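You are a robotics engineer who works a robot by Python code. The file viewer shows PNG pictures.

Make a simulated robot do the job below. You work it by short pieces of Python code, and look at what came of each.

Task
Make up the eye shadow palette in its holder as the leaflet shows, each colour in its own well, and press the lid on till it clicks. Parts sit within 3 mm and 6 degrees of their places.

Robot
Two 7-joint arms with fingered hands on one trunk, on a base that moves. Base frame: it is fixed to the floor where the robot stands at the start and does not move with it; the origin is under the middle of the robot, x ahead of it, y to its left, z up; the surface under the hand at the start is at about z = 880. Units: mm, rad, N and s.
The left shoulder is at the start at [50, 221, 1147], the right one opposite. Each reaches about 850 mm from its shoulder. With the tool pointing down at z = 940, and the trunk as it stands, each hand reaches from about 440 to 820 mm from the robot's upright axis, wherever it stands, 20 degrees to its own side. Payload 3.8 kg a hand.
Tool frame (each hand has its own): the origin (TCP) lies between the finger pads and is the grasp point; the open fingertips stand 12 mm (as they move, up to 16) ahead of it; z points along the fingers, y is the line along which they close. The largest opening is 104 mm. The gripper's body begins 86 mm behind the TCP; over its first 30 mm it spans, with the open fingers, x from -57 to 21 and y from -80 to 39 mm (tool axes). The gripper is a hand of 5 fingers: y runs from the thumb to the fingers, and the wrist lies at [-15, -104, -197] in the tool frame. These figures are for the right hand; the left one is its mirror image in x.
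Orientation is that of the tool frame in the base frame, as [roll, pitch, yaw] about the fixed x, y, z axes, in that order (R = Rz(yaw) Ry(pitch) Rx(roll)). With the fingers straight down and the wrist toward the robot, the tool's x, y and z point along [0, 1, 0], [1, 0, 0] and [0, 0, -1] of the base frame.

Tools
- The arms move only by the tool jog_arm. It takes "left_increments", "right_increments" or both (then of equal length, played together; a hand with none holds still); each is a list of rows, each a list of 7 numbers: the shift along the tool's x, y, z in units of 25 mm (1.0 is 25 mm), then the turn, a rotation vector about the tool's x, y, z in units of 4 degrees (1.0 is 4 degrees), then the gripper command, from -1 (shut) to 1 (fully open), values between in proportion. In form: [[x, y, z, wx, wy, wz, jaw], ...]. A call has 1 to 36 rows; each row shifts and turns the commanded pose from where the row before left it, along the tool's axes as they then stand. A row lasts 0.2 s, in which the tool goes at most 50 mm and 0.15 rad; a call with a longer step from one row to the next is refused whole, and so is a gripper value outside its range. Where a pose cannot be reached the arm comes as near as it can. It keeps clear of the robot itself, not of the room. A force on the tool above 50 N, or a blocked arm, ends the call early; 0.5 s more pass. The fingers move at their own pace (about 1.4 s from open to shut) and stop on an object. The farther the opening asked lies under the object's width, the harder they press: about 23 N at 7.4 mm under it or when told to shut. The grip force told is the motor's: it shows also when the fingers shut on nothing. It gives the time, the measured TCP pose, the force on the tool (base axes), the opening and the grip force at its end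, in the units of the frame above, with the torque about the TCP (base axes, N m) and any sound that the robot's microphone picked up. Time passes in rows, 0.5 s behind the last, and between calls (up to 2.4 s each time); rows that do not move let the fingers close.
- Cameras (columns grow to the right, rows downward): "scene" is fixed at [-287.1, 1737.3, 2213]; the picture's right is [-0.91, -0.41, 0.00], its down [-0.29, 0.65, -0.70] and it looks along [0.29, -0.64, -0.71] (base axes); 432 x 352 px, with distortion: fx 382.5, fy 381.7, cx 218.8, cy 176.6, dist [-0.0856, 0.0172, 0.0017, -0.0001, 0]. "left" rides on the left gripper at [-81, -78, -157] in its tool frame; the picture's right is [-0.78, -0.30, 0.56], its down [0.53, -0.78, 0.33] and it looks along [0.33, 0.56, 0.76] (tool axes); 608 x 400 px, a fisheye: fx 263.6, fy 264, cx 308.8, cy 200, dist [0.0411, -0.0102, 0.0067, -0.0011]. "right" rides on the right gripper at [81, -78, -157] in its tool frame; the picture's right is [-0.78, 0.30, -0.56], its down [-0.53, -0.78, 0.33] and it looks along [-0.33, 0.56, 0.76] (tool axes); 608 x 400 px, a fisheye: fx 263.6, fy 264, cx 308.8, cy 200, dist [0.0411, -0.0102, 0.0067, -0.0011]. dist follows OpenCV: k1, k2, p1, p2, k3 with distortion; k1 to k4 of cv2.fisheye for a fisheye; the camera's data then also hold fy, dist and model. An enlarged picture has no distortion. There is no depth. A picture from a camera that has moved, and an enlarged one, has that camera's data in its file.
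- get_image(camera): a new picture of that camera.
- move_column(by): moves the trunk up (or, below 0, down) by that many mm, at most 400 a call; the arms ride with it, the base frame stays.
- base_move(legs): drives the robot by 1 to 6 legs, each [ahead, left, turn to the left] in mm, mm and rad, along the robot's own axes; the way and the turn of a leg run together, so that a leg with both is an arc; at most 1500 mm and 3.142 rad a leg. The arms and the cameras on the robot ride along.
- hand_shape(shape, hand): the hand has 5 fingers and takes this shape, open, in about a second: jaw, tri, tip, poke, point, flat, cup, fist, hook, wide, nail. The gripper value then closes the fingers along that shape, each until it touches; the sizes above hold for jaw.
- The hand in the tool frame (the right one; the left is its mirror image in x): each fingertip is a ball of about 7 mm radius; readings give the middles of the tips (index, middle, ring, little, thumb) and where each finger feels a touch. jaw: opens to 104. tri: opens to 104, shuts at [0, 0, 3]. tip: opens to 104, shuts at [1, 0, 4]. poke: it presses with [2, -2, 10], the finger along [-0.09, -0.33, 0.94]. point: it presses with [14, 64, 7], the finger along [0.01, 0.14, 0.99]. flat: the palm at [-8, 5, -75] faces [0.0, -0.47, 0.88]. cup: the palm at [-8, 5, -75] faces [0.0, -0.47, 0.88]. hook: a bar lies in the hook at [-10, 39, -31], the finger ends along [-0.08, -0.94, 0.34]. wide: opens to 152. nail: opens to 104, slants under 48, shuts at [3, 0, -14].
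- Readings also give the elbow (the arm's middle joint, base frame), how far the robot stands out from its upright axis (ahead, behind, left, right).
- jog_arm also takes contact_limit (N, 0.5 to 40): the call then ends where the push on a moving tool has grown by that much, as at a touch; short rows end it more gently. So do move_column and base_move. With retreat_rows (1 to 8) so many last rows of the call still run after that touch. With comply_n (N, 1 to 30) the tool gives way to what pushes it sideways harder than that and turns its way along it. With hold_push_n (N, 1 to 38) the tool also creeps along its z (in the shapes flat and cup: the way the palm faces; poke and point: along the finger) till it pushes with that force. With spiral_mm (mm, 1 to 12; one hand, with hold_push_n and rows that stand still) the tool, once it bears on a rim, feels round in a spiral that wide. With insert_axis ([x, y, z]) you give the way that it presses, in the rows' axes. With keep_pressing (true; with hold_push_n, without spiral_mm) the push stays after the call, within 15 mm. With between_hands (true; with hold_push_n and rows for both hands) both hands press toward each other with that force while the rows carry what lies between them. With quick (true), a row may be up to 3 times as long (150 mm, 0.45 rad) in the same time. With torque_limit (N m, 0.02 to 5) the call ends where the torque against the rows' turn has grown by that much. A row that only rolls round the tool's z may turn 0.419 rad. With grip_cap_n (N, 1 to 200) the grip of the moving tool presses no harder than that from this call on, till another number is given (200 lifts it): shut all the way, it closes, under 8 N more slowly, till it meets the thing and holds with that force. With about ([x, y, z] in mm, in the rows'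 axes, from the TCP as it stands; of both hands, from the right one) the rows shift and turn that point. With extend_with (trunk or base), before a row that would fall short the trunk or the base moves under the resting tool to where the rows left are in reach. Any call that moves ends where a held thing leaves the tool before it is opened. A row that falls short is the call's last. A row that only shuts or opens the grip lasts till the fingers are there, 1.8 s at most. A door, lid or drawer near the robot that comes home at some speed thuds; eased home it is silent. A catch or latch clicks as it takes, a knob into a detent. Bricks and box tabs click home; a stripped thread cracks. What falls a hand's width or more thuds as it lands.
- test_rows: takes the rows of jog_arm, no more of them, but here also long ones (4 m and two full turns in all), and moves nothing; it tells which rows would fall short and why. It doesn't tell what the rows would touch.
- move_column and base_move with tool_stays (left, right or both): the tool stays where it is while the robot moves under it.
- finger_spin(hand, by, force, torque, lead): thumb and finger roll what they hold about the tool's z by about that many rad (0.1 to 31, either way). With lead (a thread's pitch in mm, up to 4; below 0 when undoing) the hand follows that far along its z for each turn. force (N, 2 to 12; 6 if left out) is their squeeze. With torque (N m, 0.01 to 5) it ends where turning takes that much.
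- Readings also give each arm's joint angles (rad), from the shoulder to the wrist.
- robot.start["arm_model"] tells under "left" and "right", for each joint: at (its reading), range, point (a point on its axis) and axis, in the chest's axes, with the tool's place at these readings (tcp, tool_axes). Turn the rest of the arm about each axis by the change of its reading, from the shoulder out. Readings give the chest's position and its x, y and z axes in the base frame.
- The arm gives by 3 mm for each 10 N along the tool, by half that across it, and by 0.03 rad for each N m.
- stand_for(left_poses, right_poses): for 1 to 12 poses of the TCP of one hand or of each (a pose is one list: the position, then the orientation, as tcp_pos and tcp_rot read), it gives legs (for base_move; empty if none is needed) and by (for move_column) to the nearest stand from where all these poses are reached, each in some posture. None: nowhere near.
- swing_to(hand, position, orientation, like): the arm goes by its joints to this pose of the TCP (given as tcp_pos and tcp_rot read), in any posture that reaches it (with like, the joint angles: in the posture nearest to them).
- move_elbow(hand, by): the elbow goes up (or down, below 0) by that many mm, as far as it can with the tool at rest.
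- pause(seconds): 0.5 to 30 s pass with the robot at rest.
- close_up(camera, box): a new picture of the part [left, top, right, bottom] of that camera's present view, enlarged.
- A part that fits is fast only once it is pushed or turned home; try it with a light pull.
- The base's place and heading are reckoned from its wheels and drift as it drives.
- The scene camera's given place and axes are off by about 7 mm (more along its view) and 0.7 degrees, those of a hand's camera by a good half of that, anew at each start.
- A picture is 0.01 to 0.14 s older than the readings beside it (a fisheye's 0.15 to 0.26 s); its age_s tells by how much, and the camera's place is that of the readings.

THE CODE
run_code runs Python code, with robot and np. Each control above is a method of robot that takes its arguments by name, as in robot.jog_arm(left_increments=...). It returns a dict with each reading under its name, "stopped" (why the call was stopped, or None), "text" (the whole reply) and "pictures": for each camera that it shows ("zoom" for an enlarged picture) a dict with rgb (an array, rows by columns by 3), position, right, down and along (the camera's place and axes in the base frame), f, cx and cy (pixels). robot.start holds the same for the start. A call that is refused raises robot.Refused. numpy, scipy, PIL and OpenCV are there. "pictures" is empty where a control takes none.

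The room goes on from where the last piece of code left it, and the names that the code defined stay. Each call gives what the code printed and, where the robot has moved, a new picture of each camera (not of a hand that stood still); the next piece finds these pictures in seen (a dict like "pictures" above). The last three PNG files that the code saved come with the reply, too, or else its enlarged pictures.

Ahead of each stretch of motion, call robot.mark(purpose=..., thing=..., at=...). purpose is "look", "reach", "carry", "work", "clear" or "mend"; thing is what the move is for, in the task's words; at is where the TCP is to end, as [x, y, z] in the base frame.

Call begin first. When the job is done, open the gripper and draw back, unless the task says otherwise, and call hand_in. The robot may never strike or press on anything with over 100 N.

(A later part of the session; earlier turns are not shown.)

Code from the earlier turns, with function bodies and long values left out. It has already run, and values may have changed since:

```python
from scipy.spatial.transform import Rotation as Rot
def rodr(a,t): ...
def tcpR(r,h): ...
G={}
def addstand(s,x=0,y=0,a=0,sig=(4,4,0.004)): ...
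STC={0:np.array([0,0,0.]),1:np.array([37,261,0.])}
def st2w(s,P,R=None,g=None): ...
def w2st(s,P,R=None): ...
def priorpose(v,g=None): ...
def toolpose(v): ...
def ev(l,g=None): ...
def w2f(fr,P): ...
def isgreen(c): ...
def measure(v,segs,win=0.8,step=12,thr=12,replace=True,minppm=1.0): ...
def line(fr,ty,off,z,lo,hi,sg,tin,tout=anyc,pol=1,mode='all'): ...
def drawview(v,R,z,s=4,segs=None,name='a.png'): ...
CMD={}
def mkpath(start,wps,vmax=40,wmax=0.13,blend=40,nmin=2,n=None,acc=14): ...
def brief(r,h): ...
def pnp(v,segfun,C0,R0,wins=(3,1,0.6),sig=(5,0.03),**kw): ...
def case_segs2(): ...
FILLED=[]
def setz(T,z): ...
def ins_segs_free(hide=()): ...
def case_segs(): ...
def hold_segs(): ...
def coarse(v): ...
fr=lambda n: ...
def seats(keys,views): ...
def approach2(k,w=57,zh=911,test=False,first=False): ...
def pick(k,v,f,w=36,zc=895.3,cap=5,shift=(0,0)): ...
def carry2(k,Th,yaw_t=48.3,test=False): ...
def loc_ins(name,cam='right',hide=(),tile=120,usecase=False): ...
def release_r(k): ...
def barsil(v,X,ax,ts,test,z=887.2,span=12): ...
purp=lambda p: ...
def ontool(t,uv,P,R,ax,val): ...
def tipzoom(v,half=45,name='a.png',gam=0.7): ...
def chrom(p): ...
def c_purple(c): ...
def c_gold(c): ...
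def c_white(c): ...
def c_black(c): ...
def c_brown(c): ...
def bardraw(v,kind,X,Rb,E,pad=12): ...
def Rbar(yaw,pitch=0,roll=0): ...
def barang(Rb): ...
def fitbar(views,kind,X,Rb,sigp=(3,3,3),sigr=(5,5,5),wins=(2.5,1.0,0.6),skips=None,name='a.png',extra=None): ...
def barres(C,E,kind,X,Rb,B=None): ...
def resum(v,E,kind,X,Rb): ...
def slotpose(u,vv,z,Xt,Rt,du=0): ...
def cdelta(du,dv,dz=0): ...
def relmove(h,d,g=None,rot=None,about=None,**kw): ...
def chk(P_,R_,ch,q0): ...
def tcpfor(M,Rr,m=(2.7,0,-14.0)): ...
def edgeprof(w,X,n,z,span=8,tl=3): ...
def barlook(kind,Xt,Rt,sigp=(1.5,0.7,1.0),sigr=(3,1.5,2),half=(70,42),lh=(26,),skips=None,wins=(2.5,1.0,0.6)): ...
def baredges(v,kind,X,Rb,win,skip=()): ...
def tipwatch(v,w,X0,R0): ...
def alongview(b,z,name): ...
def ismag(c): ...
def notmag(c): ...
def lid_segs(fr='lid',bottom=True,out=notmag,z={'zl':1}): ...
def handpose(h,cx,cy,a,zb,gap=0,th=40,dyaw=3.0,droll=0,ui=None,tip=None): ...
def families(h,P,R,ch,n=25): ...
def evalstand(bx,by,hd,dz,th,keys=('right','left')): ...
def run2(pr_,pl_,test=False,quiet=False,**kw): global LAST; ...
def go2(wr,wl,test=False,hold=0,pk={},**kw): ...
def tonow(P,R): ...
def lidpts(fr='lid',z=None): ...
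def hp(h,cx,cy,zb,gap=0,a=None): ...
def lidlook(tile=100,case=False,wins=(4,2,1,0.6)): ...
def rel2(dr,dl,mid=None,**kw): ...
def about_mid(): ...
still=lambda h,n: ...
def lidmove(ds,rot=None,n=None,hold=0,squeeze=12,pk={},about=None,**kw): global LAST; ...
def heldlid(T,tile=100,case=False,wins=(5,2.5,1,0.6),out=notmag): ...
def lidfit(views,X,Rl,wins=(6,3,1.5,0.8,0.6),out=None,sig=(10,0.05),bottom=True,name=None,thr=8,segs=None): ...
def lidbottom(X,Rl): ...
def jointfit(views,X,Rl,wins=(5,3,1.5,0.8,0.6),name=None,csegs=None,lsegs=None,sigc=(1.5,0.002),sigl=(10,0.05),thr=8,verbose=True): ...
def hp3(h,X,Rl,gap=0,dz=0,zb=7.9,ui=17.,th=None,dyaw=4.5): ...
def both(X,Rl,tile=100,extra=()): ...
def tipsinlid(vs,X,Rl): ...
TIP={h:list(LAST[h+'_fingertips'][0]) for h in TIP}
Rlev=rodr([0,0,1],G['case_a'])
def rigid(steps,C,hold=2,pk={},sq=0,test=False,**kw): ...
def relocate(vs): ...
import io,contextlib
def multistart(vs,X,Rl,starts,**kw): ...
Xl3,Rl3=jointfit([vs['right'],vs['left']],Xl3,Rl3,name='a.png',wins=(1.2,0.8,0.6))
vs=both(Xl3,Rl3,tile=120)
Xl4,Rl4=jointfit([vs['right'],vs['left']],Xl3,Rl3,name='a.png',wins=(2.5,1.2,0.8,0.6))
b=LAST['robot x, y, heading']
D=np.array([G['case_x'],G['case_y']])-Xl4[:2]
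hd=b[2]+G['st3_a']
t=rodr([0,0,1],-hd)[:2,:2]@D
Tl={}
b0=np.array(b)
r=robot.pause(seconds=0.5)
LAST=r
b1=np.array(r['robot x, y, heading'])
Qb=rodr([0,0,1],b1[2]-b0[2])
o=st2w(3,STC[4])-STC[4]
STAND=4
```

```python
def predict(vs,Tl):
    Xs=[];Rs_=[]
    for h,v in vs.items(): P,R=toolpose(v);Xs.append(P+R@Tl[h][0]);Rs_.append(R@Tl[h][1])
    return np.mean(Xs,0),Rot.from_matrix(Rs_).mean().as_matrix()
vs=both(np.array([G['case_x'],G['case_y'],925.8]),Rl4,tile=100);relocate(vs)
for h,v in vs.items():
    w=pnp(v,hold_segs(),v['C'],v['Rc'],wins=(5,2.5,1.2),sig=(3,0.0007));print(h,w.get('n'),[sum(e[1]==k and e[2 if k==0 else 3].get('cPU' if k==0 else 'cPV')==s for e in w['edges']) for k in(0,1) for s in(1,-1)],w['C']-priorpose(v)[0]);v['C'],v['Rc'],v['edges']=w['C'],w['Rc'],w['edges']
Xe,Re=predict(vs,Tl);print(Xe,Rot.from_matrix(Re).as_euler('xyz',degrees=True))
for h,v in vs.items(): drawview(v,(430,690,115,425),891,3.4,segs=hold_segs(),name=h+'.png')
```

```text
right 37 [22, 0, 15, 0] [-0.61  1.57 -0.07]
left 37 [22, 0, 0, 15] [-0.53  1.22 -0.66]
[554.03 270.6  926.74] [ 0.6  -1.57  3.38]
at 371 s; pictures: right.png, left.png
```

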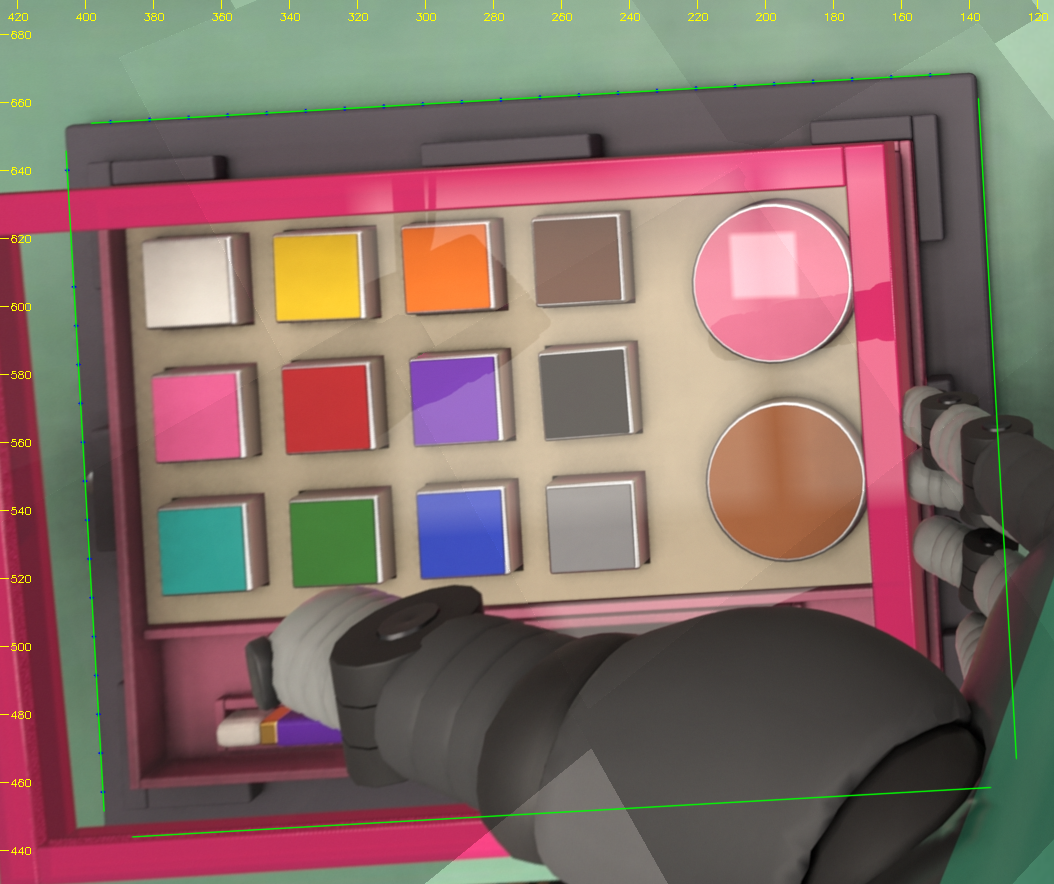

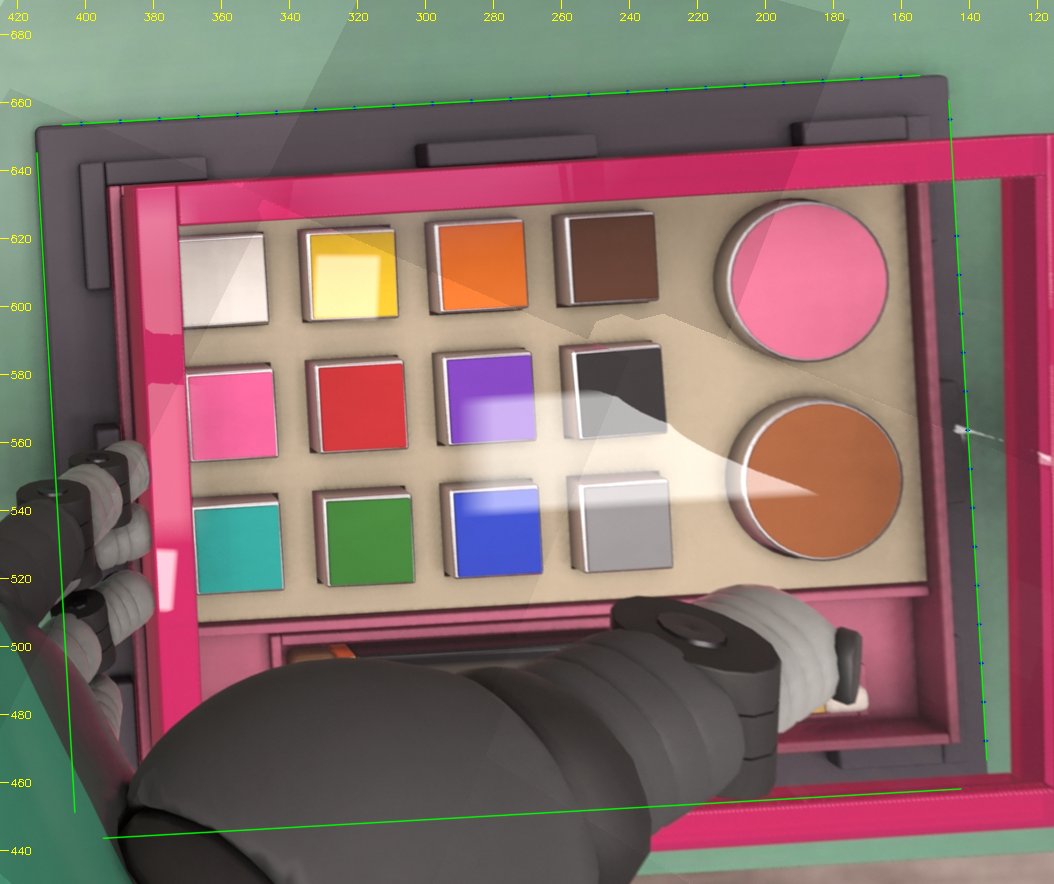

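```python
def isplate(c): return c.max()<135 and c.max()/max(c.min(),1)<1.35
def hold2():
    return hold_segs()+[line('hold',1,{'cPV':s,'cPv0':1},{'ztab':1},20,100,s,isplate,isgreen,0,'any') for s in(1,-1)]
def locate2(vs):
    for h,v in vs.items():
        S=hold_segs()+[hold2()[-1 if h=='right' else -2]]
        w=pnp(v,S,v['C'],v['Rc'],wins=(2.5,1.2,0.8),sig=(2,0.0015));v['C'],v['Rc'],v['edges']=w['C'],w['Rc'],w['edges']
        print(h,'holder',w.get('n'),round(w['med'],3),w['C']-priorpose(v)[0],np.degrees(Rot.from_matrix(w['Rc']@priorpose(v)[1].T).as_rotvec()))
locate2(vs)
for h,v in vs.items():
    q=dict(v);q['edges']=[];measure(q,[s for s in case_segs2()+ins_segs_free(FILLED) if s[0]!='hold'],win=1.5,thr=8)
    grp={}
    for e in q['edges']:
        k=(e[0],e[1],round(ev(e[2])+ev(e[3]),1));off=w2f(e[0],e[8])[e[1]]-(ev(e[2])+ev(e[3])) if e[1]<2 else 0;grp.setdefault(k,[]).append(off)
    print(h,{k:(len(x),round(float(np.median(x)),2)) for k,x in grp.items()})
Xl5,Rl5=jointfit([vs['right'],vs['left']],Xe,Re,name='a.png',wins=(2.5,1.2,0.8,0.6),csegs=hold2()[:-2]+[])
tipsinlid(vs,Xl5,Rl5);print(w2f('case',lidbottom(Xl5,Rl5)),lidbottom(Xl5,Rl5)[:,2])
```

```text
right holder 44 0.012 [-0.65  1.2   0.24] [ 0.   -0.08  0.06]
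left holder 44 0.009 [-0.52  1.29 -0.59] [ 0.    0.   -0.03]
right {('case', 1, np.float64(112.3)): (12, -0.53), ('case', 0, np.float64(-66.6)): (1, -0.52), ('case', 1, np.float64(94.6)): (1, -0.18), ('case', 1, np.float64(-114.9)): (5, -1.21), ('case', 0, np.float64(-82.2)): (4, -0.35), ('case', 1, np.float64(-112.3)): (1, 0.66), ('case', 1, np.float64(-119.5)): (5, 0.97), ('case', 0, np.float64(-43.7)): (8, -0.75), ('case', 0, np.float64(-48.7)): (2, -0.42), ('ins1', 0, np.float64(-60.9)): (11, -0.13), ('ins1', 1, np.float64(111.4)): (3, -0.6)}
left {('case', 1, np.float64(114.9)): (7, 0.32), ('case', 1, np.float64(112.3)): (4, -0.19), ('case', 1, np.float64(119.5)): (1, -1.09), ('case', 1, np.float64(78.5)): (1, -0.43), ('case', 1, np.float64(76.1)): (1, -0.66), ('case', 0, np.float64(-82.2)): (4, -0.45), ('case', 1, np.float64(-112.3)): (12, -0.32), ('case', 0, np.float64(-43.7)): (11, -0.95), ('case', 1, np.float64(-94.6)): (1, -0.78), ('case', 0, np.float64(-48.7)): (8, -0.62), ('ins1', 0, np.float64(-60.9)): (14, -0.28)}
lid [553.91 270.23 925.51] rpy [ 0.3  -1.75  3.32] | case uv [-0.4 -0.2] dyaw 0.00 sd [0.06 0.33 0.05 0.16 0.06 0.05]
   right lid (47, 45, 0.03) case (37, 37, 0.02) cam corr [-0.5   1.01  0.14] [ 0.03 -0.05  0.08]
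   left lid (54, 53, 0.03) case (37, 37, 0.02) cam corr [-0.43  0.66 -0.64] [ 0.05  0.01 -0.04]
right tips (u,v,above bottom) [[17.4, -122.8, 9.2], [0.2, -122.5, 6.6], [-17.2, -124.9, 9.2]] z [919.8 916.7 918.7] cmd-act [-1.65 11.75  1.2 ] [ 1.89 -0.18 -0.42]
left tips (u,v,above bottom) [[16.7, 123.6, 8.1], [-0.9, 121.9, 7.1], [-16.9, 125.0, 10.5]] z [920.  918.5 921.4] cmd-act [ 1.19 -5.95 -0.4 ] [-1.76 -0.53 -0.39]
[[  88.19  118.08]
 [  88.23 -118.32]
 [ -88.08 -118.32]
 [ -88.12  118.07]] [914.04 912.79 907.4  908.65]
at 371 s; pictures: a.png
```

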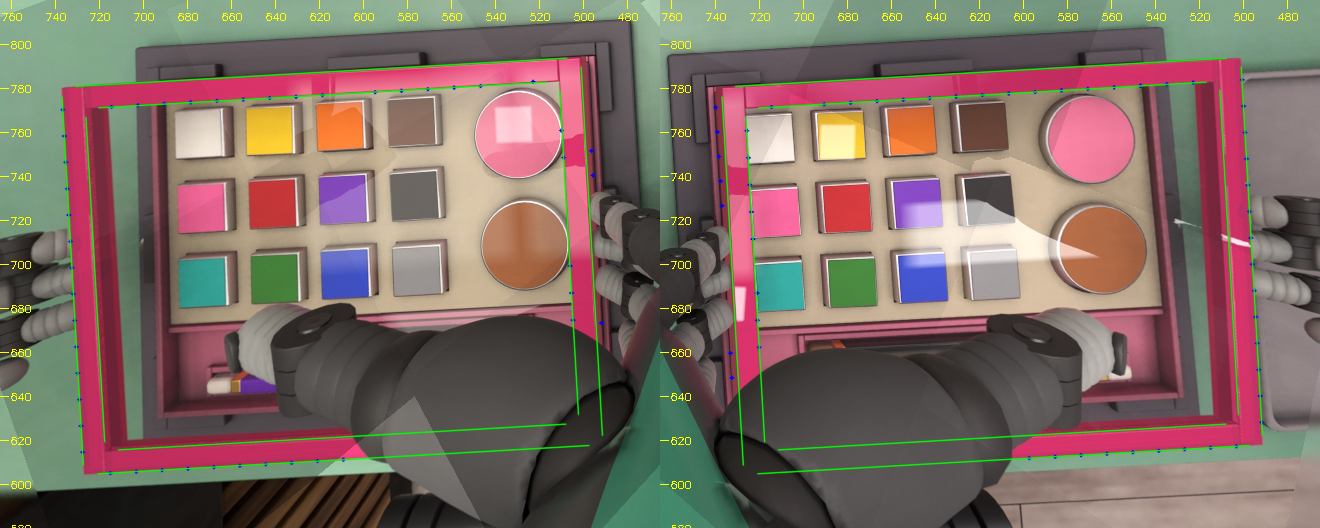

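```python
sh=cdelta(-0.4,-0.42)
for f in ('case','ins1'): G[f+'_x']+=sh[0];G[f+'_y']+=sh[1]
def botc(X,Rl): return X-Rl[:,2]*14.8
def lidlook2(X,Rl,name='a.png',wins=(2.5,1.2,0.8,0.6)):
    vs=both(X,Rl,tile=100);relocate(vs)
    for v in vs.values(): v['C']=v['C']+[-0.7,0,0.2]
    locate2(vs)
    S=hold_segs()+hold2()[-2:]
    Xq,Rq=jointfit([vs['right'],vs['left']],X,Rl,name=name,wins=wins,csegs=S);tipsinlid(vs,Xq,Rq)
    B=lidbottom(Xq,Rq);e=w2f('case',B)-np.array([[1,1],[1,-1],[-1,-1],[-1,1]])*[88.2,118.2];print('corner errors (far-l, far-r, near-r, near-l)',e.round(2).tolist(),'z',B[:,2].round(2))
    return vs,Xq,Rq
Bt=np.array([G['case_x'],G['case_y'],899.0]);Bc=botc(Xl5,Rl5);Q=Rlev@Rl5.T
robot.mark(purpose='carry',thing='lid',at=[573,185,953])
r=rigid([(Bt-Bc,Q)],Bc,hold=3,pk=dict(vmax=4,wmax=0.012,acc=2))
vs,Xl6,Rl6=lidlook2(Bt+[0,0,14.8],Rlev)
```

```text
right t 372.9 stopped: None | tcp [576.1, 185.5, 954.4] [-2.308, 0.03, -0.018] cmd [573.8  197.65 953.07] F [1.8, -18.8, -1.4] w 102.1 grip 0.1
   tips [6.1, 56.6, 2.6] [-0.4, -58.4, 2.0] q [1.454, 0.841, -1.23, 1.932, 1.562, -1.606, 2.747] elbow [404.9, -171.3, 1101.3] chest [118.0, 224.9, 1153.7]
    {'left_mean force': [-1.38, 19.19, -0.92], 'left_touch': [[-5.6, 53.8, 7.1], [11.8, 56.7, 6.9], [28.3, 56.4, 4.7], None, None], 'right_mean force': [1.28, -18.41, -0.62], 'right_touch': [[5.5, 54.7, 6.7], [-12.0, 57.0, 6.6], [-28.1, 55.9, 5.2], None, None], "left joints allow a turn about the tool's z of": [1.92, -0.524], "right joints allow a turn about the tool's z of": [1.047, -2.094]}
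left t 372.9 stopped: None | tcp [564.4, 357.6, 953.4] [-2.297, -0.029, -2.997] cmd [565.55 353.51 952.29] F [-2.6, 19.2, -0.2] w 101.9 grip 0.2
   tips [-6.3, 57.6, 3.4] [-0.3, -60.7, 2.0] q [1.187, 0.773, -0.909, 1.913, 1.428, -1.784, 2.632] elbow [324.9, 652.9, 1051.7] chest [118.0, 224.9, 1153.7]
    {'left_mean force': [-1.38, 19.19, -0.92], 'left_touch': [[-5.6, 53.8, 7.1], [11.8, 56.7, 6.9], [28.3, 56.4, 4.7], None, None], 'right_mean force': [1.28, -18.41, -0.62], 'right_touch': [[5.5, 54.7, 6.7], [-12.0, 57.0, 6.6], [-28.1, 55.9, 5.2], None, None], "left joints allow a turn about the tool's z of": [1.92, -0.524], "right joints allow a turn about the tool's z of": [1.047, -2.094]}
right holder 29 0.007 [-0.84  0.87 -0.05] [ 0.    0.   -0.16]
left holder 30 0.01 [-0.48  2.01 -0.33] [0.   0.   0.05]
lid [554.12 270.4  914.6 ] rpy [-0.36  0.17  3.26] | case uv [0.22 0.38] dyaw -0.05 sd [0.08 0.08 0.22 0.08 0.21 0.05]
   right lid (50, 50, 0.05) case (29, 29, 0.01) cam corr [-1.09  1.09  0.19] [-0.05 -0.06 -0.17]
   left lid (53, 46, 0.07) case (30, 30, 0.01) cam corr [-0.22  1.78 -0.06] [0.06 0.07 0.06]
right tips (u,v,above bottom) [[17.5, -122.7, 9.0], [-0.4, -122.7, 6.9], [-17.1, -124.7, 8.8]] z [909.5 907.4 909.4] cmd-act [-1.88 11.44 -0.24] [ 1.75 -0.06 -0.24]
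left tips (u,v,above bottom) [[16.3, 123.7, 8.7], [-1.2, 121.8, 7.6], [-17.9, 124.2, 10.4]] z [907.7 906.6 909.5] cmd-act [ 1.19 -6.23 -0.88] [-1.93 -0.28 -0.67]
corner errors (far-l, far-r, near-r, near-l) [[0.28, 0.21], [0.07, 0.21], [0.07, 0.38], [0.28, 0.37]] z [898.81 900.29 900.8  899.32]
at 373 s; pictures: scene, right, left, a.png
```

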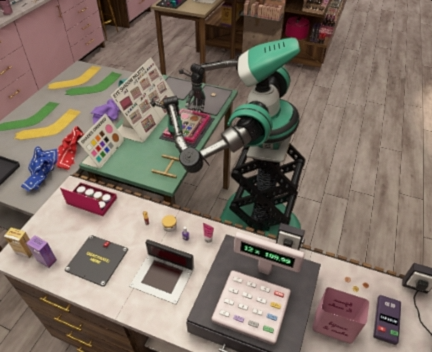

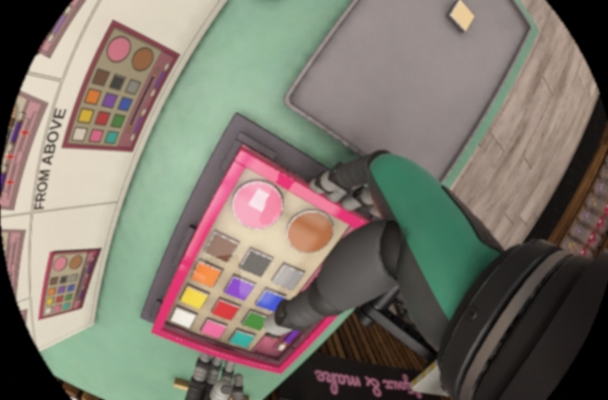

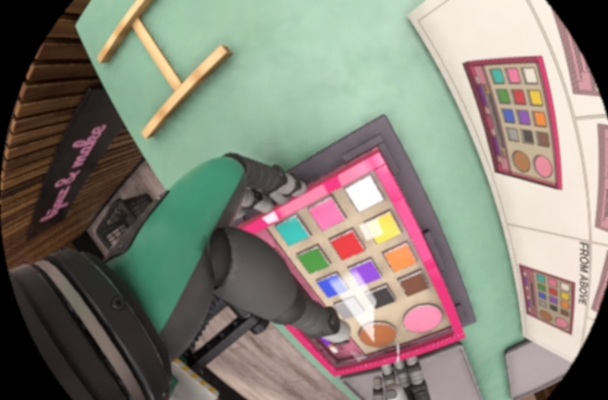

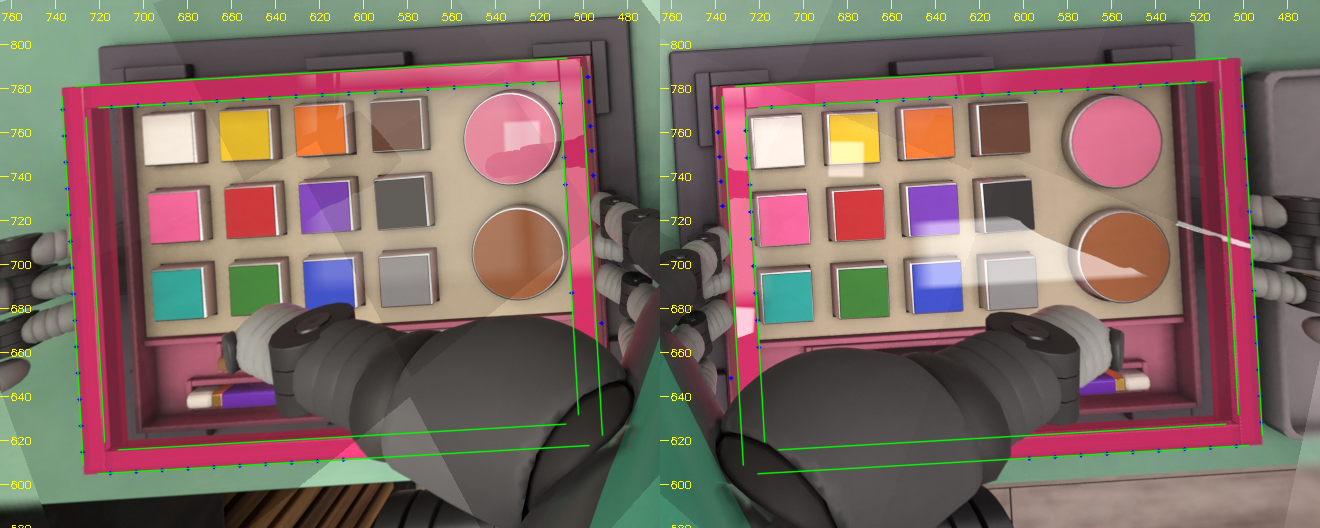

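```python
Bc=botc(Xl6,Rl6);Q=Rot.from_rotvec(np.radians([0.3,-0.1,0])).as_matrix()
r=rigid([(cdelta(-0.15,-0.25,-5.8),Q)],Bc,hold=3,pk=dict(n=5),contact_limit=5)
if r['stopped']: r=robot.pause(seconds=0.5);LAST=r;[brief(r,h) for h in TIP]
print([l for l in r['text'].split('\n') if 'sound' in l or 'click' in l])
vs,Xl7,Rl7=lidlook2(Xl6+[0,0,-5],Rlev)
```

```text
right t 374.7 stopped: None | tcp [576.3, 184.3, 946.7] [-2.308, 0.03, -0.02] cmd [573.58 197.11 946.92] F [1.5, -19.7, -0.8] w 100.9 grip 0.1
   tips [6.0, 55.9, 3.9] [-0.4, -58.4, 2.0] q [1.442, 0.845, -1.237, 1.936, 1.55, -1.593, 2.744] elbow [404.3, -173.8, 1100.5] chest [118.0, 224.8, 1153.7]
    {'left_mean force': [-1.3, 19.04, -0.61], 'left_touch': [[-5.7, 54.1, 7.2], [11.1, 55.5, 6.7], [28.2, 55.8, 4.7], None, None], 'right_mean force': [0.88, -19.29, -0.53], 'right_touch': [[5.9, 52.7, 6.7], [-10.7, 55.6, 7.2], [-28.1, 55.0, 5.4], None, None], "left joints allow a turn about the tool's z of": [1.92, -0.524], "right joints allow a turn about the tool's z of": [0.524, -6.283]}
left t 374.7 stopped: None | tcp [564.4, 356.2, 948.2] [-2.304, -0.026, -3.001] cmd [565.32 352.98 946.94] F [-1.2, 18.3, -0.7] w 101.9 grip 0.0
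   tips [-6.3, 57.6, 3.4] [-0.3, -60.7, 2.0] q [1.18, 0.771, -0.916, 1.913, 1.415, -1.78, 2.627] elbow [326.4, 652.9, 1048.3] chest [118.0, 224.8, 1153.7]
    {'left_mean force': [-1.3, 19.04, -0.61], 'left_touch': [[-5.7, 54.1, 7.2], [11.1, 55.5, 6.7], [28.2, 55.8, 4.7], None, None], 'right_mean force': [0.88, -19.29, -0.53], 'right_touch': [[5.9, 52.7, 6.7], [-10.7, 55.6, 7.2], [-28.1, 55.0, 5.4], None, None], "left joints allow a turn about the tool's z of": [1.92, -0.524], "right joints allow a turn about the tool's z of": [0.524, -6.283]}
[]
right holder 30 0.006 [-0.81  0.03  1.  ] [ 0.01  0.   -0.05]
left holder 30 0.007 [-0.86  2.15 -0.6 ] [ 0.01  0.   -0.03]
lid [553.91 270.36 908.46] rpy [ 0.07 -0.56  3.42] | case uv [0.01 0.36] dyaw 0.10 sd [0.07 0.11 0.21 0.1  0.2  0.06]
   right lid (48, 48, 0.03) case (30, 30, 0.02) cam corr [-1.07  1.71  0.82] [-0.13 -0.06 -0.05]
   left lid (48, 46, 0.05) case (30, 30, 0.01) cam corr [-0.69  1.48  0.12] [ 0.17  0.05 -0.03]
right tips (u,v,above bottom) [[17.1, -122.0, 8.3], [0.2, -122.6, 7.1], [-15.8, -123.5, 9.4]] z [902.  900.6 902.7] cmd-act [-1.9  11.54  0.87] [ 2.13 -0.16 -0.24]
left tips (u,v,above bottom) [[16.6, 123.4, 8.7], [-0.9, 121.7, 7.8], [-16.0, 125.2, 10.3]] z [902.7 901.6 904. ] cmd-act [ 1.46 -6.13 -0.89] [-2.15 -0.24 -0.35]
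corner errors (far-l, far-r, near-r, near-l) [[-0.07, 0.53], [0.36, 0.53], [0.37, 0.21], [-0.06, 0.21]] z [894.67 894.38 892.65 892.94]
at 375 s; pictures: scene, right, left, a.png
```

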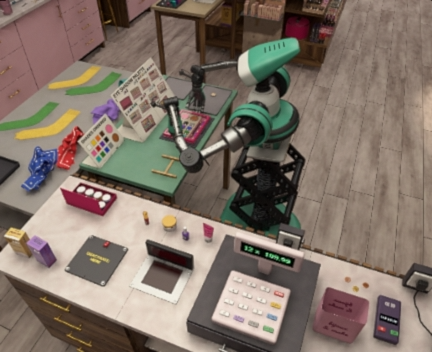

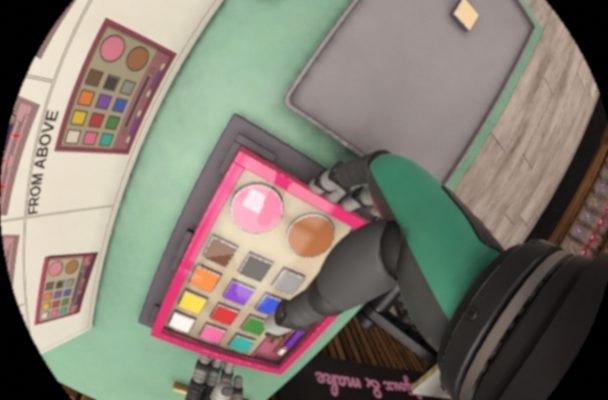

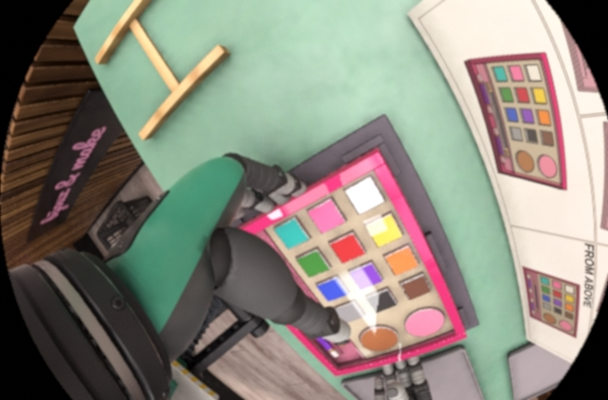

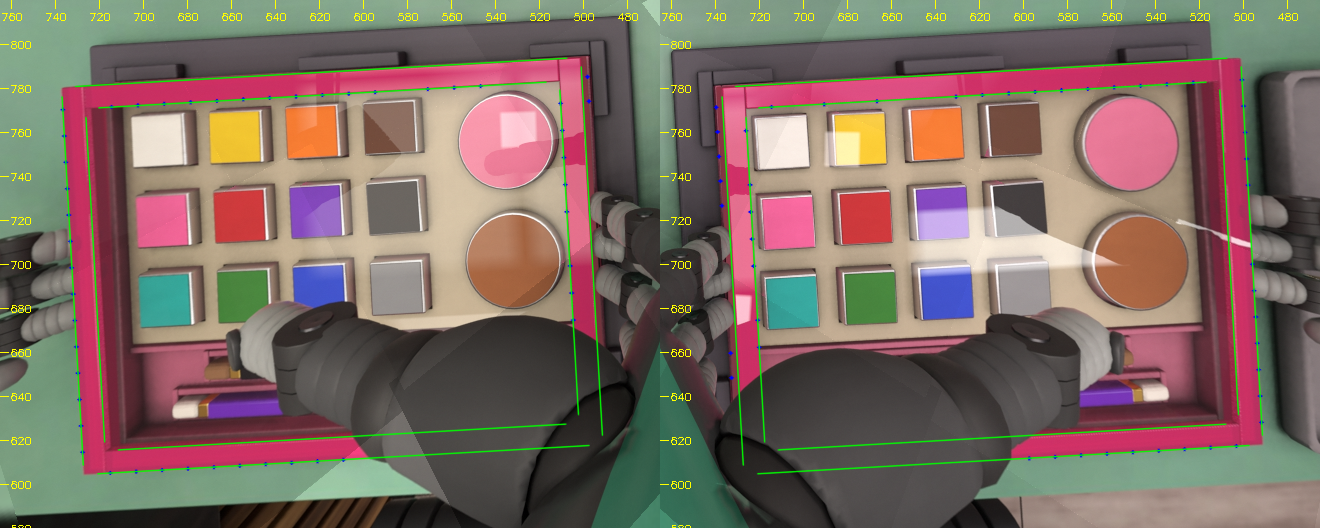

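```python
robot.mark(purpose='reach',thing='lid',at=[576,200,967])
W={}
for h,s in (('right',-1),('left',1)):
    P,R=st2w(STAND,CMD[h][0],CMD[h][1])
    W[h]=[(P+cdelta(0,s*15.5,1.5),R,1.0),(P+cdelta(0,s*15.5,21),R,1.0),(P+cdelta(0,-s*6,21),R,1.0)]
r=go2(W['right'],W['left'],hold=2,pk=dict(vmax=8,acc=4,blend=5))
print([l for l in r['text'].split('\n') if 'sound' in l or 'click' in l])
vs,Xl8,Rl8=lidlook2(Xl7+[0,0,-0.5],Rlev)
```

```text
right t 377.4 stopped: None | tcp [575.9, 187.5, 966.6] [-2.317, 0.03, -0.022] cmd [573.22 203.1  967.92] F [1.4, -23.3, -0.6] w 96.6 grip 0.1
   tips [5.5, 60.3, 1.4] [-0.4, -58.4, 2.0] q [1.471, 0.82, -1.211, 1.925, 1.576, -1.642, 2.763] elbow [407.5, -168.7, 1108.0] chest [118.0, 224.9, 1153.7]
    {'left_mean force': [-1.65, 21.98, -0.49], 'left_touch': [[-5.7, 56.7, 5.2], [11.1, 60.0, 5.7], [28.3, 57.9, 2.8], None, None], 'right_mean force': [1.54, -22.0, -0.83], 'right_touch': [[6.6, 56.3, 4.9], [-10.2, 59.5, 6.1], [-27.7, 58.3, 2.8], None, None], "left joints allow a turn about the tool's z of": [1.92, -0.524], "right joints allow a turn about the tool's z of": [0.349, -2.094]}
left t 377.4 stopped: None | tcp [565.4, 354.4, 968.8] [-2.313, -0.027, -2.998] cmd [565.68 346.99 967.94] F [-1.8, 24.0, -0.5] w 97.1 grip 0.0
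   tips [-5.9, 60.6, 2.4] [-0.3, -60.7, 2.0] q [1.222, 0.745, -0.901, 1.906, 1.438, -1.829, 2.653] elbow [331.7, 647.2, 1056.0] chest [118.0, 224.9, 1153.7]
    {'left_mean force': [-1.65, 21.98, -0.49], 'left_touch': [[-5.7, 56.7, 5.2], [11.1, 60.0, 5.7], [28.3, 57.9, 2.8], None, None], 'right_mean force': [1.54, -22.0, -0.83], 'right_touch': [[6.6, 56.3, 4.9], [-10.2, 59.5, 6.1], [-27.7, 58.3, 2.8], None, None], "left joints allow a turn about the tool's z of": [1.92, -0.524], "right joints allow a turn about the tool's z of": [0.349, -2.094]}
[]
right holder 43 0.026 [-2.55  1.6   0.47] [ 0.01 -0.34  0.12]
left holder 43 0.008 [ 0.37  2.27 -1.82] [ 0.02  0.3  -0.2 ]
lid [582.47 277.73 941.25] rpy [0.65 0.22 3.15] | case uv [28.95  6.06] dyaw -0.17 sd [ 8.84  2.27 11.62  0.82  4.93  0.82]
   right lid (6, 6, 0.02) case (43, 41, 0.02) cam corr [-2.6   1.7   0.63] [-0.02 -0.35  0.12]
   left lid (12, 12, 0.02) case (43, 43, 0.01) cam corr [ 0.4   2.29 -1.9 ] [ 0.01  0.31 -0.2 ]
right tips (u,v,above bottom) [[-12.2, -129.7, -4.2], [-29.0, -129.5, -6.8], [-45.3, -130.5, -2.6]] z [920.8 918.2 922.5] cmd-act [-1.67 14.23  1.78] [ 2.53  0.12 -0.3 ]
left tips (u,v,above bottom) [[-12.8, 118.3, -7.1], [-29.6, 117.9, -8.8], [-45.7, 119.1, -4.2]] z [920.7 919.1 923.7] cmd-act [ 0.72 -9.97  0.82] [-2.5  -0.62 -0.33]
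corner errors (far-l, far-r, near-r, near-l) [[29.25, 5.95], [28.53, 5.96], [28.53, 6.5], [29.26, 6.48]] z [927.45 924.78 925.44 928.11]
at 379 s; pictures: scene, right, left, a.png
```

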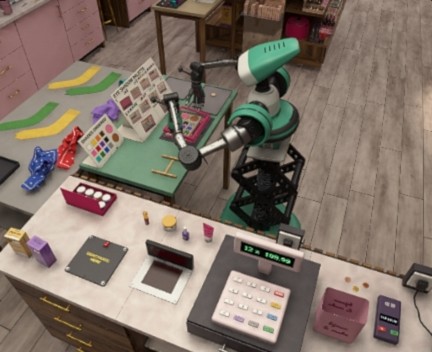

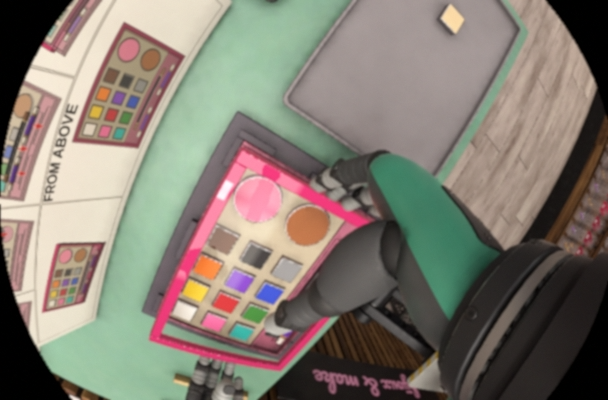

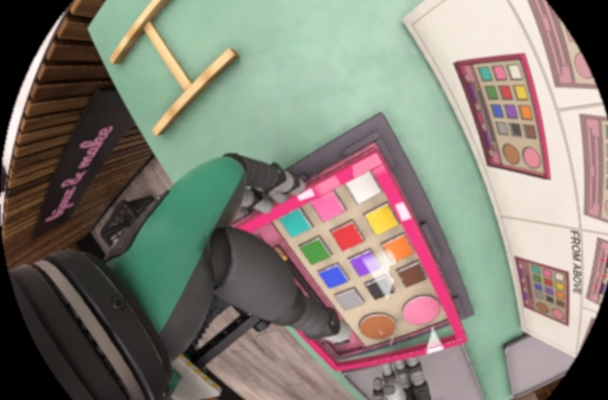

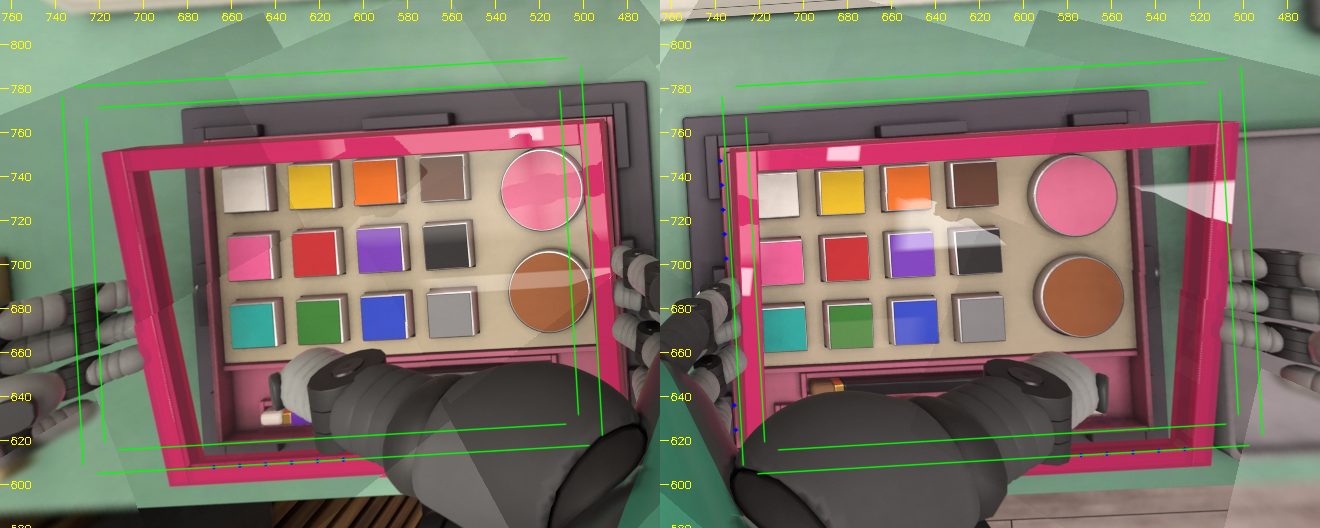

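```python
relocate(vs)
for v in vs.values(): v['C']=v['C']+[-0.7,0,0.2]
locate2(vs);keep={h:(v['C'].copy(),v['Rc'].copy()) for h,v in vs.items()}
S=hold_segs()+hold2()[-2:]
import re
def multistart2(vs,X,Rl,starts,**kw):
    out=[];keep={h:(v['C'].copy(),v['Rc'].copy()) for h,v in vs.items()}
    for dz,ro,pi in starts:
        for h,v in vs.items(): v['C'],v['Rc']=keep[h]
        buf=io.StringIO()
        with contextlib.redirect_stdout(buf): Xq,Rq=jointfit([vs['right'],vs['left']],X+[0,0,dz],Rot.from_euler('xy',[ro,pi],degrees=True).as_matrix()@Rl,csegs=S,**kw)
        t=buf.getvalue();sc=sum(int(m) for m in re.findall(r'lid \(\d+, (\d+)',t));out.append((sc,Xq,Rq,t,{h:(v['C'].copy(),v['Rc'].copy()) for h,v in vs.items()}))
    print([o[0] for o in out]);b=max(out,key=lambda o:o[0]);print(b[3],end='')
    for h,v in vs.items(): v['C'],v['Rc']=b[4][h]
    return b[1],b[2]
Xl8,Rl8=multistart2(vs,np.array([553.5,270.3,924.]),Rlev,[(dz,0,pi) for dz in(-2,2) for pi in(-3,-5,-7)],wins=(3,2,1.2,0.8,0.6))
Xl8,Rl8=jointfit([vs['right'],vs['left']],Xl8,Rl8,name='a.png',wins=(1.2,0.8,0.6),csegs=S);tipsinlid(vs,Xl8,Rl8);print(lidbottom(Xl8,Rl8))
```

```text
right holder 43 0.026 [-2.55  1.6   0.47] [ 0.01 -0.34  0.12]
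left holder 43 0.008 [ 0.37  2.27 -1.82] [ 0.02  0.3  -0.2 ]
[44, 56, 80, 70, 70, 70]
lid [553.86 268.31 920.47] rpy [ 0.46 -7.59  3.32] | case uv [-0.16 -1.69] dyaw 0.00 sd [0.07 0.16 0.36 0.11 0.3  0.07]
   right lid (41, 35, 0.1) case (42, 39, 0.03) cam corr [-1.41 -4.2  -7.68] [ 1.5  -0.17  0.19]
   left lid (50, 45, 0.11) case (43, 43, 0.02) cam corr [0.21 0.94 0.02] [ 0.36  0.29 -0.17]
lid [553.81 268.45 919.94] rpy [ 0.53 -7.4   3.33] | case uv [-0.2  -1.55] dyaw 0.01 sd [0.06 0.17 0.22 0.09 0.23 0.07]
   right lid (40, 33, 0.11) case (43, 40, 0.04) cam corr [-1.34 -4.41 -8.04] [ 1.56 -0.15  0.19]
   left lid (52, 46, 0.08) case (43, 43, 0.02) cam corr [ 0.14  1.58 -0.81] [ 0.2   0.27 -0.17]
right tips (u,v,above bottom) [[15.9, -122.4, 7.0], [-1.1, -122.1, 6.7], [-16.7, -123.2, 13.0]] z [913.2 910.7 914.9] cmd-act [-2.27 15.98  8.32] [ 0.96 -0.08 -0.38]
left tips (u,v,above bottom) [[16.6, 126.1, 13.2], [-0.3, 125.7, 13.7], [-15.6, 127.0, 20.4]] z [921.6 920.  924.6] cmd-act [ 0.85 -9.74  0.04] [-2.69 -0.59 -0.36]
[[636.03 391.76 917.69]
 [650.03 155.79 915.54]
 [475.39 145.64 892.83]
 [461.39 381.61 894.98]]
at 379 s; pictures: a.png
```

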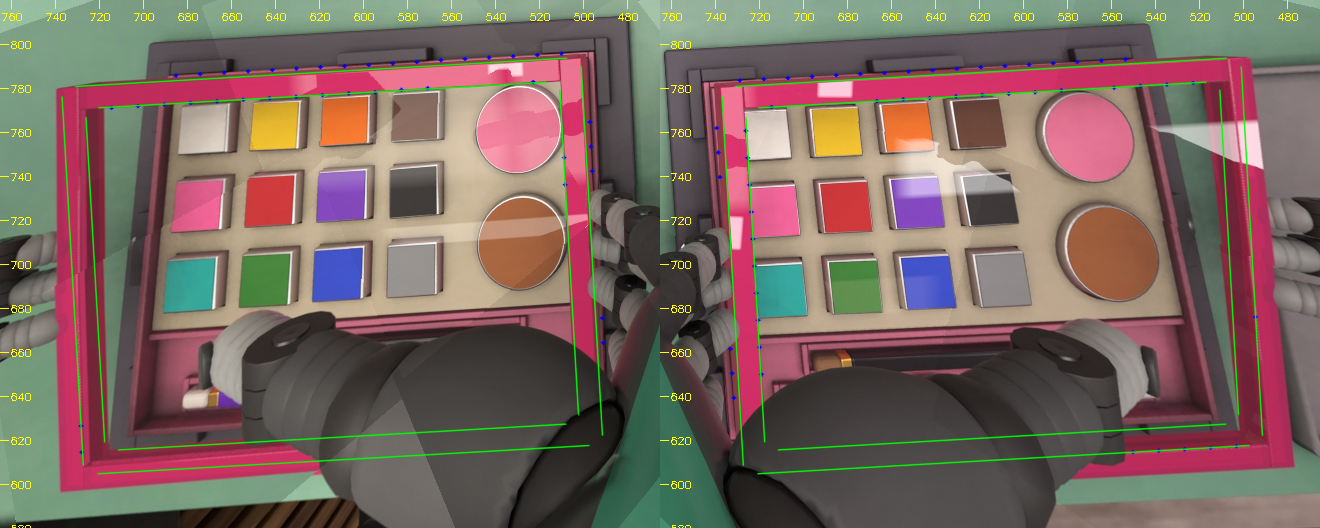

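```python
for h,v in vs.items(): v['C'],v['Rc']=priorpose(v);v['C']=v['C']+([-0.8,1.1,0.3] if h=='right' else [-0.6,1.8,-0.4])
V0={h:(v['C'].copy(),v['Rc'].copy()) for h,v in vs.items()}
res=[]
for z in (924,927,930):
    for pi in (-2,-4,-6):
        buf=io.StringIO()
        with contextlib.redirect_stdout(buf): Xq,Rq=lidfit([vs['right'],vs['left']],np.array([553.5,270.3,z]),Rot.from_euler('y',pi,degrees=True).as_matrix()@Rlev,wins=(3,2,1.2,0.8))
        t=buf.getvalue();res.append((sum(int(m) for m in re.findall(r'\(\d+, (\d+),',t)),Xq,Rq,t))
res.sort(key=lambda o:-o[0])
for o in res[:4]: print(o[0],o[3],end='')
Xl8,Rl8=jointfit([vs['right'],vs['left']],res[0][1],res[0][2],name='a.png',wins=(1.2,0.8,0.6),csegs=S,sigc=(1.5,0.0012));tipsinlid(vs,Xl8,Rl8);print(lidbottom(Xl8,Rl8))
```

```text
65 lid [554.31 269.02 926.75] rpy [-0.11 -5.66  3.39] case uv [ 0.33 -1.01] [(38, 27, 0.189), (48, 38, 0.13)]
65 lid [554.3  269.02 926.75] rpy [-0.11 -5.66  3.38] case uv [ 0.32 -1.01] [(39, 27, 0.19), (46, 38, 0.119)]
65 lid [554.3  269.02 926.75] rpy [-0.11 -5.65  3.38] case uv [ 0.32 -1.01] [(39, 27, 0.191), (46, 38, 0.116)]
65 lid [554.31 269.03 926.76] rpy [-0.11 -5.66  3.39] case uv [ 0.34 -1.  ] [(38, 27, 0.175), (48, 38, 0.134)]
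lid [553.24 269.77 925.53] rpy [ 0.45 -5.99  3.24] | case uv [-0.69 -0.2 ] dyaw -0.08 sd [0.09 0.09 0.22 0.16 0.17 0.06]
   right lid (38, 33, 0.08) case (43, 40, 0.03) cam corr [-2.41  1.61  0.39] [ 0.01 -0.31  0.12]
   left lid (45, 42, 0.07) case (29, 29, 0.02) cam corr [-2.53  0.87 -0.61] [ 0.36 -0.36 -0.18]
right tips (u,v,above bottom) [[16.6, -123.2, 9.1], [-0.4, -123.0, 8.3], [-16.1, -123.9, 14.3]] z [920.6 918.1 922.3] cmd-act [-1.75 14.25  1.95] [ 2.51  0.08 -0.31]
left tips (u,v,above bottom) [[15.9, 124.6, 7.5], [-1.1, 124.3, 7.4], [-16.6, 125.4, 13.5]] z [920.9 919.1 923.5] cmd-act [ 1.78 -9.48  0.87] [-2.85  0.05 -0.36]
[[635.59 392.93 920.94]
 [649.12 156.92 919.08]
 [473.97 147.02 900.67]
 [460.43 383.02 902.54]]
at 379 s; pictures: a.png
```

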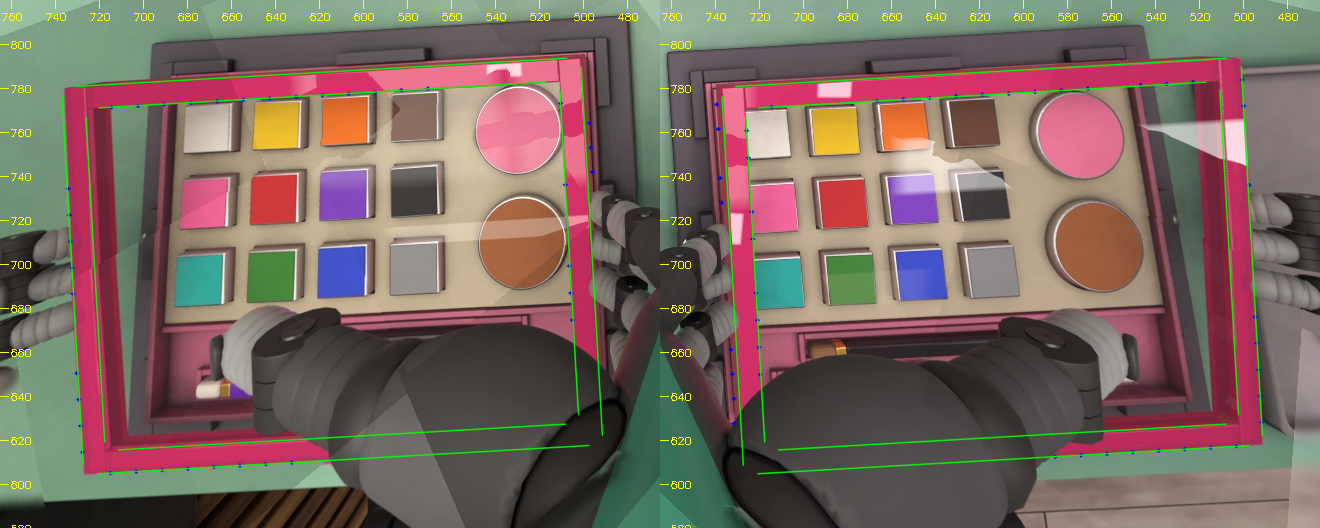

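```python
robot.mark(purpose='mend',thing='lid',at=[580,185,955])
Xm=(Xl8+res[0][1])/2;Rm_=Rot.from_matrix([Rl8,res[0][2]]).mean().as_matrix()
Bc=botc(Xm,Rm_);Q=Rlev@Rm_.T;Bt=np.array([G['case_x'],G['case_y'],900.5])
I=np.eye(3);ps=mkpath([np.zeros(3),I,1.],[(Bt-Bc,Q,1.)],vmax=4,wmax=0.016,acc=2);n=len(ps);out={}
for h,s in (('right',-1),('left',1)):
    P,R=st2w(STAND,CMD[h][0],CMD[h][1])
    out[h]=[[*w2st(STAND,Bc+d+q@(P-Bc)+cdelta(0,s*5.5*(i+1)/n),q@R),1.0] for i,(d,q,g) in enumerate(ps)];out[h]+=[out[h][-1]]*3
r=run2(out['right'],out['left'])
vs,Xl9,Rl9=lidlook2(Bt+[0,0,14.8],Rlev)
```

```text
right t 381.9 stopped: None | tcp [580.7, 183.8, 953.7] [-2.32, 0.129, -0.018] cmd [577.85 198.6  955.6 ] F [1.6, -20.2, -1.0] w 101.7 grip 0.0
   tips [5.5, 56.3, 4.0] [-0.6, -60.4, 2.6] q [1.456, 0.785, -1.218, 1.822, 1.632, -1.676, 2.71] elbow [414.4, -160.5, 1102.1] chest [117.8, 224.4, 1155.2]
    {'left_mean force': [-1.15, 20.39, -0.51], 'left_touch': [[-6.0, 52.9, 6.5], [12.7, 56.7, 7.6], [28.6, 55.3, 4.5], None, None], 'right_mean force': [1.3, -20.45, -0.89], 'right_touch': [[6.1, 53.5, 7.5], [-11.3, 56.8, 7.0], [-28.0, 54.8, 5.4], None, None], "left joints allow a turn about the tool's z of": [1.92, -0.524], "right joints allow a turn about the tool's z of": [0.524, -1.92]}
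left t 381.9 stopped: None | tcp [569.1, 359.5, 957.5] [-2.311, -0.126, -2.992] cmd [569.63 353.46 955.08] F [-1.8, 21.0, -1.4] w 100.9 grip 0.1
   tips [-5.9, 56.0, 2.6] [-0.3, -60.7, 2.0] q [1.265, 0.74, -0.974, 1.801, 1.52, -1.822, 2.62] elbow [337.3, 644.5, 1064.7] chest [117.8, 224.4, 1155.2]
    {'left_mean force': [-1.15, 20.39, -0.51], 'left_touch': [[-6.0, 52.9, 6.5], [12.7, 56.7, 7.6], [28.6, 55.3, 4.5], None, None], 'right_mean force': [1.3, -20.45, -0.89], 'right_touch': [[6.1, 53.5, 7.5], [-11.3, 56.8, 7.0], [-28.0, 54.8, 5.4], None, None], "left joints allow a turn about the tool's z of": [1.92, -0.524], "right joints allow a turn about the tool's z of": [0.524, -1.92]}
right holder 21 0.01 [-0.47  0.56  1.22] [ 0.01 -0.01  0.02]
left holder 16 0.017 [-0.46  0.34 -0.73] [ 0.   -0.03 -0.1 ]
lid [554.98 270.79 917.86] rpy [ 0.23 -0.22  3.53] | case uv [1.1  0.72] dyaw 0.21 sd [1.19 0.12 0.05 0.05 0.06 0.07]
   right lid (54, 52, 0.05) case (20, 20, 0.02) cam corr [0.37 2.01 0.59] [-0.05  0.06  0.1 ]
   left lid (53, 51, 0.07) case (16, 16, 0.03) cam corr [-0.46  0.13 -0.28] [ 0.08 -0.11 -0.01]
right tips (u,v,above bottom) [[16.7, -122.5, 7.9], [0.2, -123.5, 9.0], [-15.6, -124.6, 12.2]] z [910.5 911.5 914.7] cmd-act [-3.38 12.43  0.86] [ 2.06 -0.15 -0.76]
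left tips (u,v,above bottom) [[16.3, 123.6, 9.3], [-0.1, 123.4, 7.5], [-17.3, 125.4, 12.8]] z [912.9 911.  916.3] cmd-act [ 0.49 -7.21 -1.32] [-2.2  -0.02 -0.65]
corner errors (far-l, far-r, near-r, near-l) [[0.72, 1.1], [1.59, 1.1], [1.6, 0.45], [0.72, 0.45]] z [903.86 902.92 902.25 903.19]
at 382 s; pictures: scene, right, left, a.png
```

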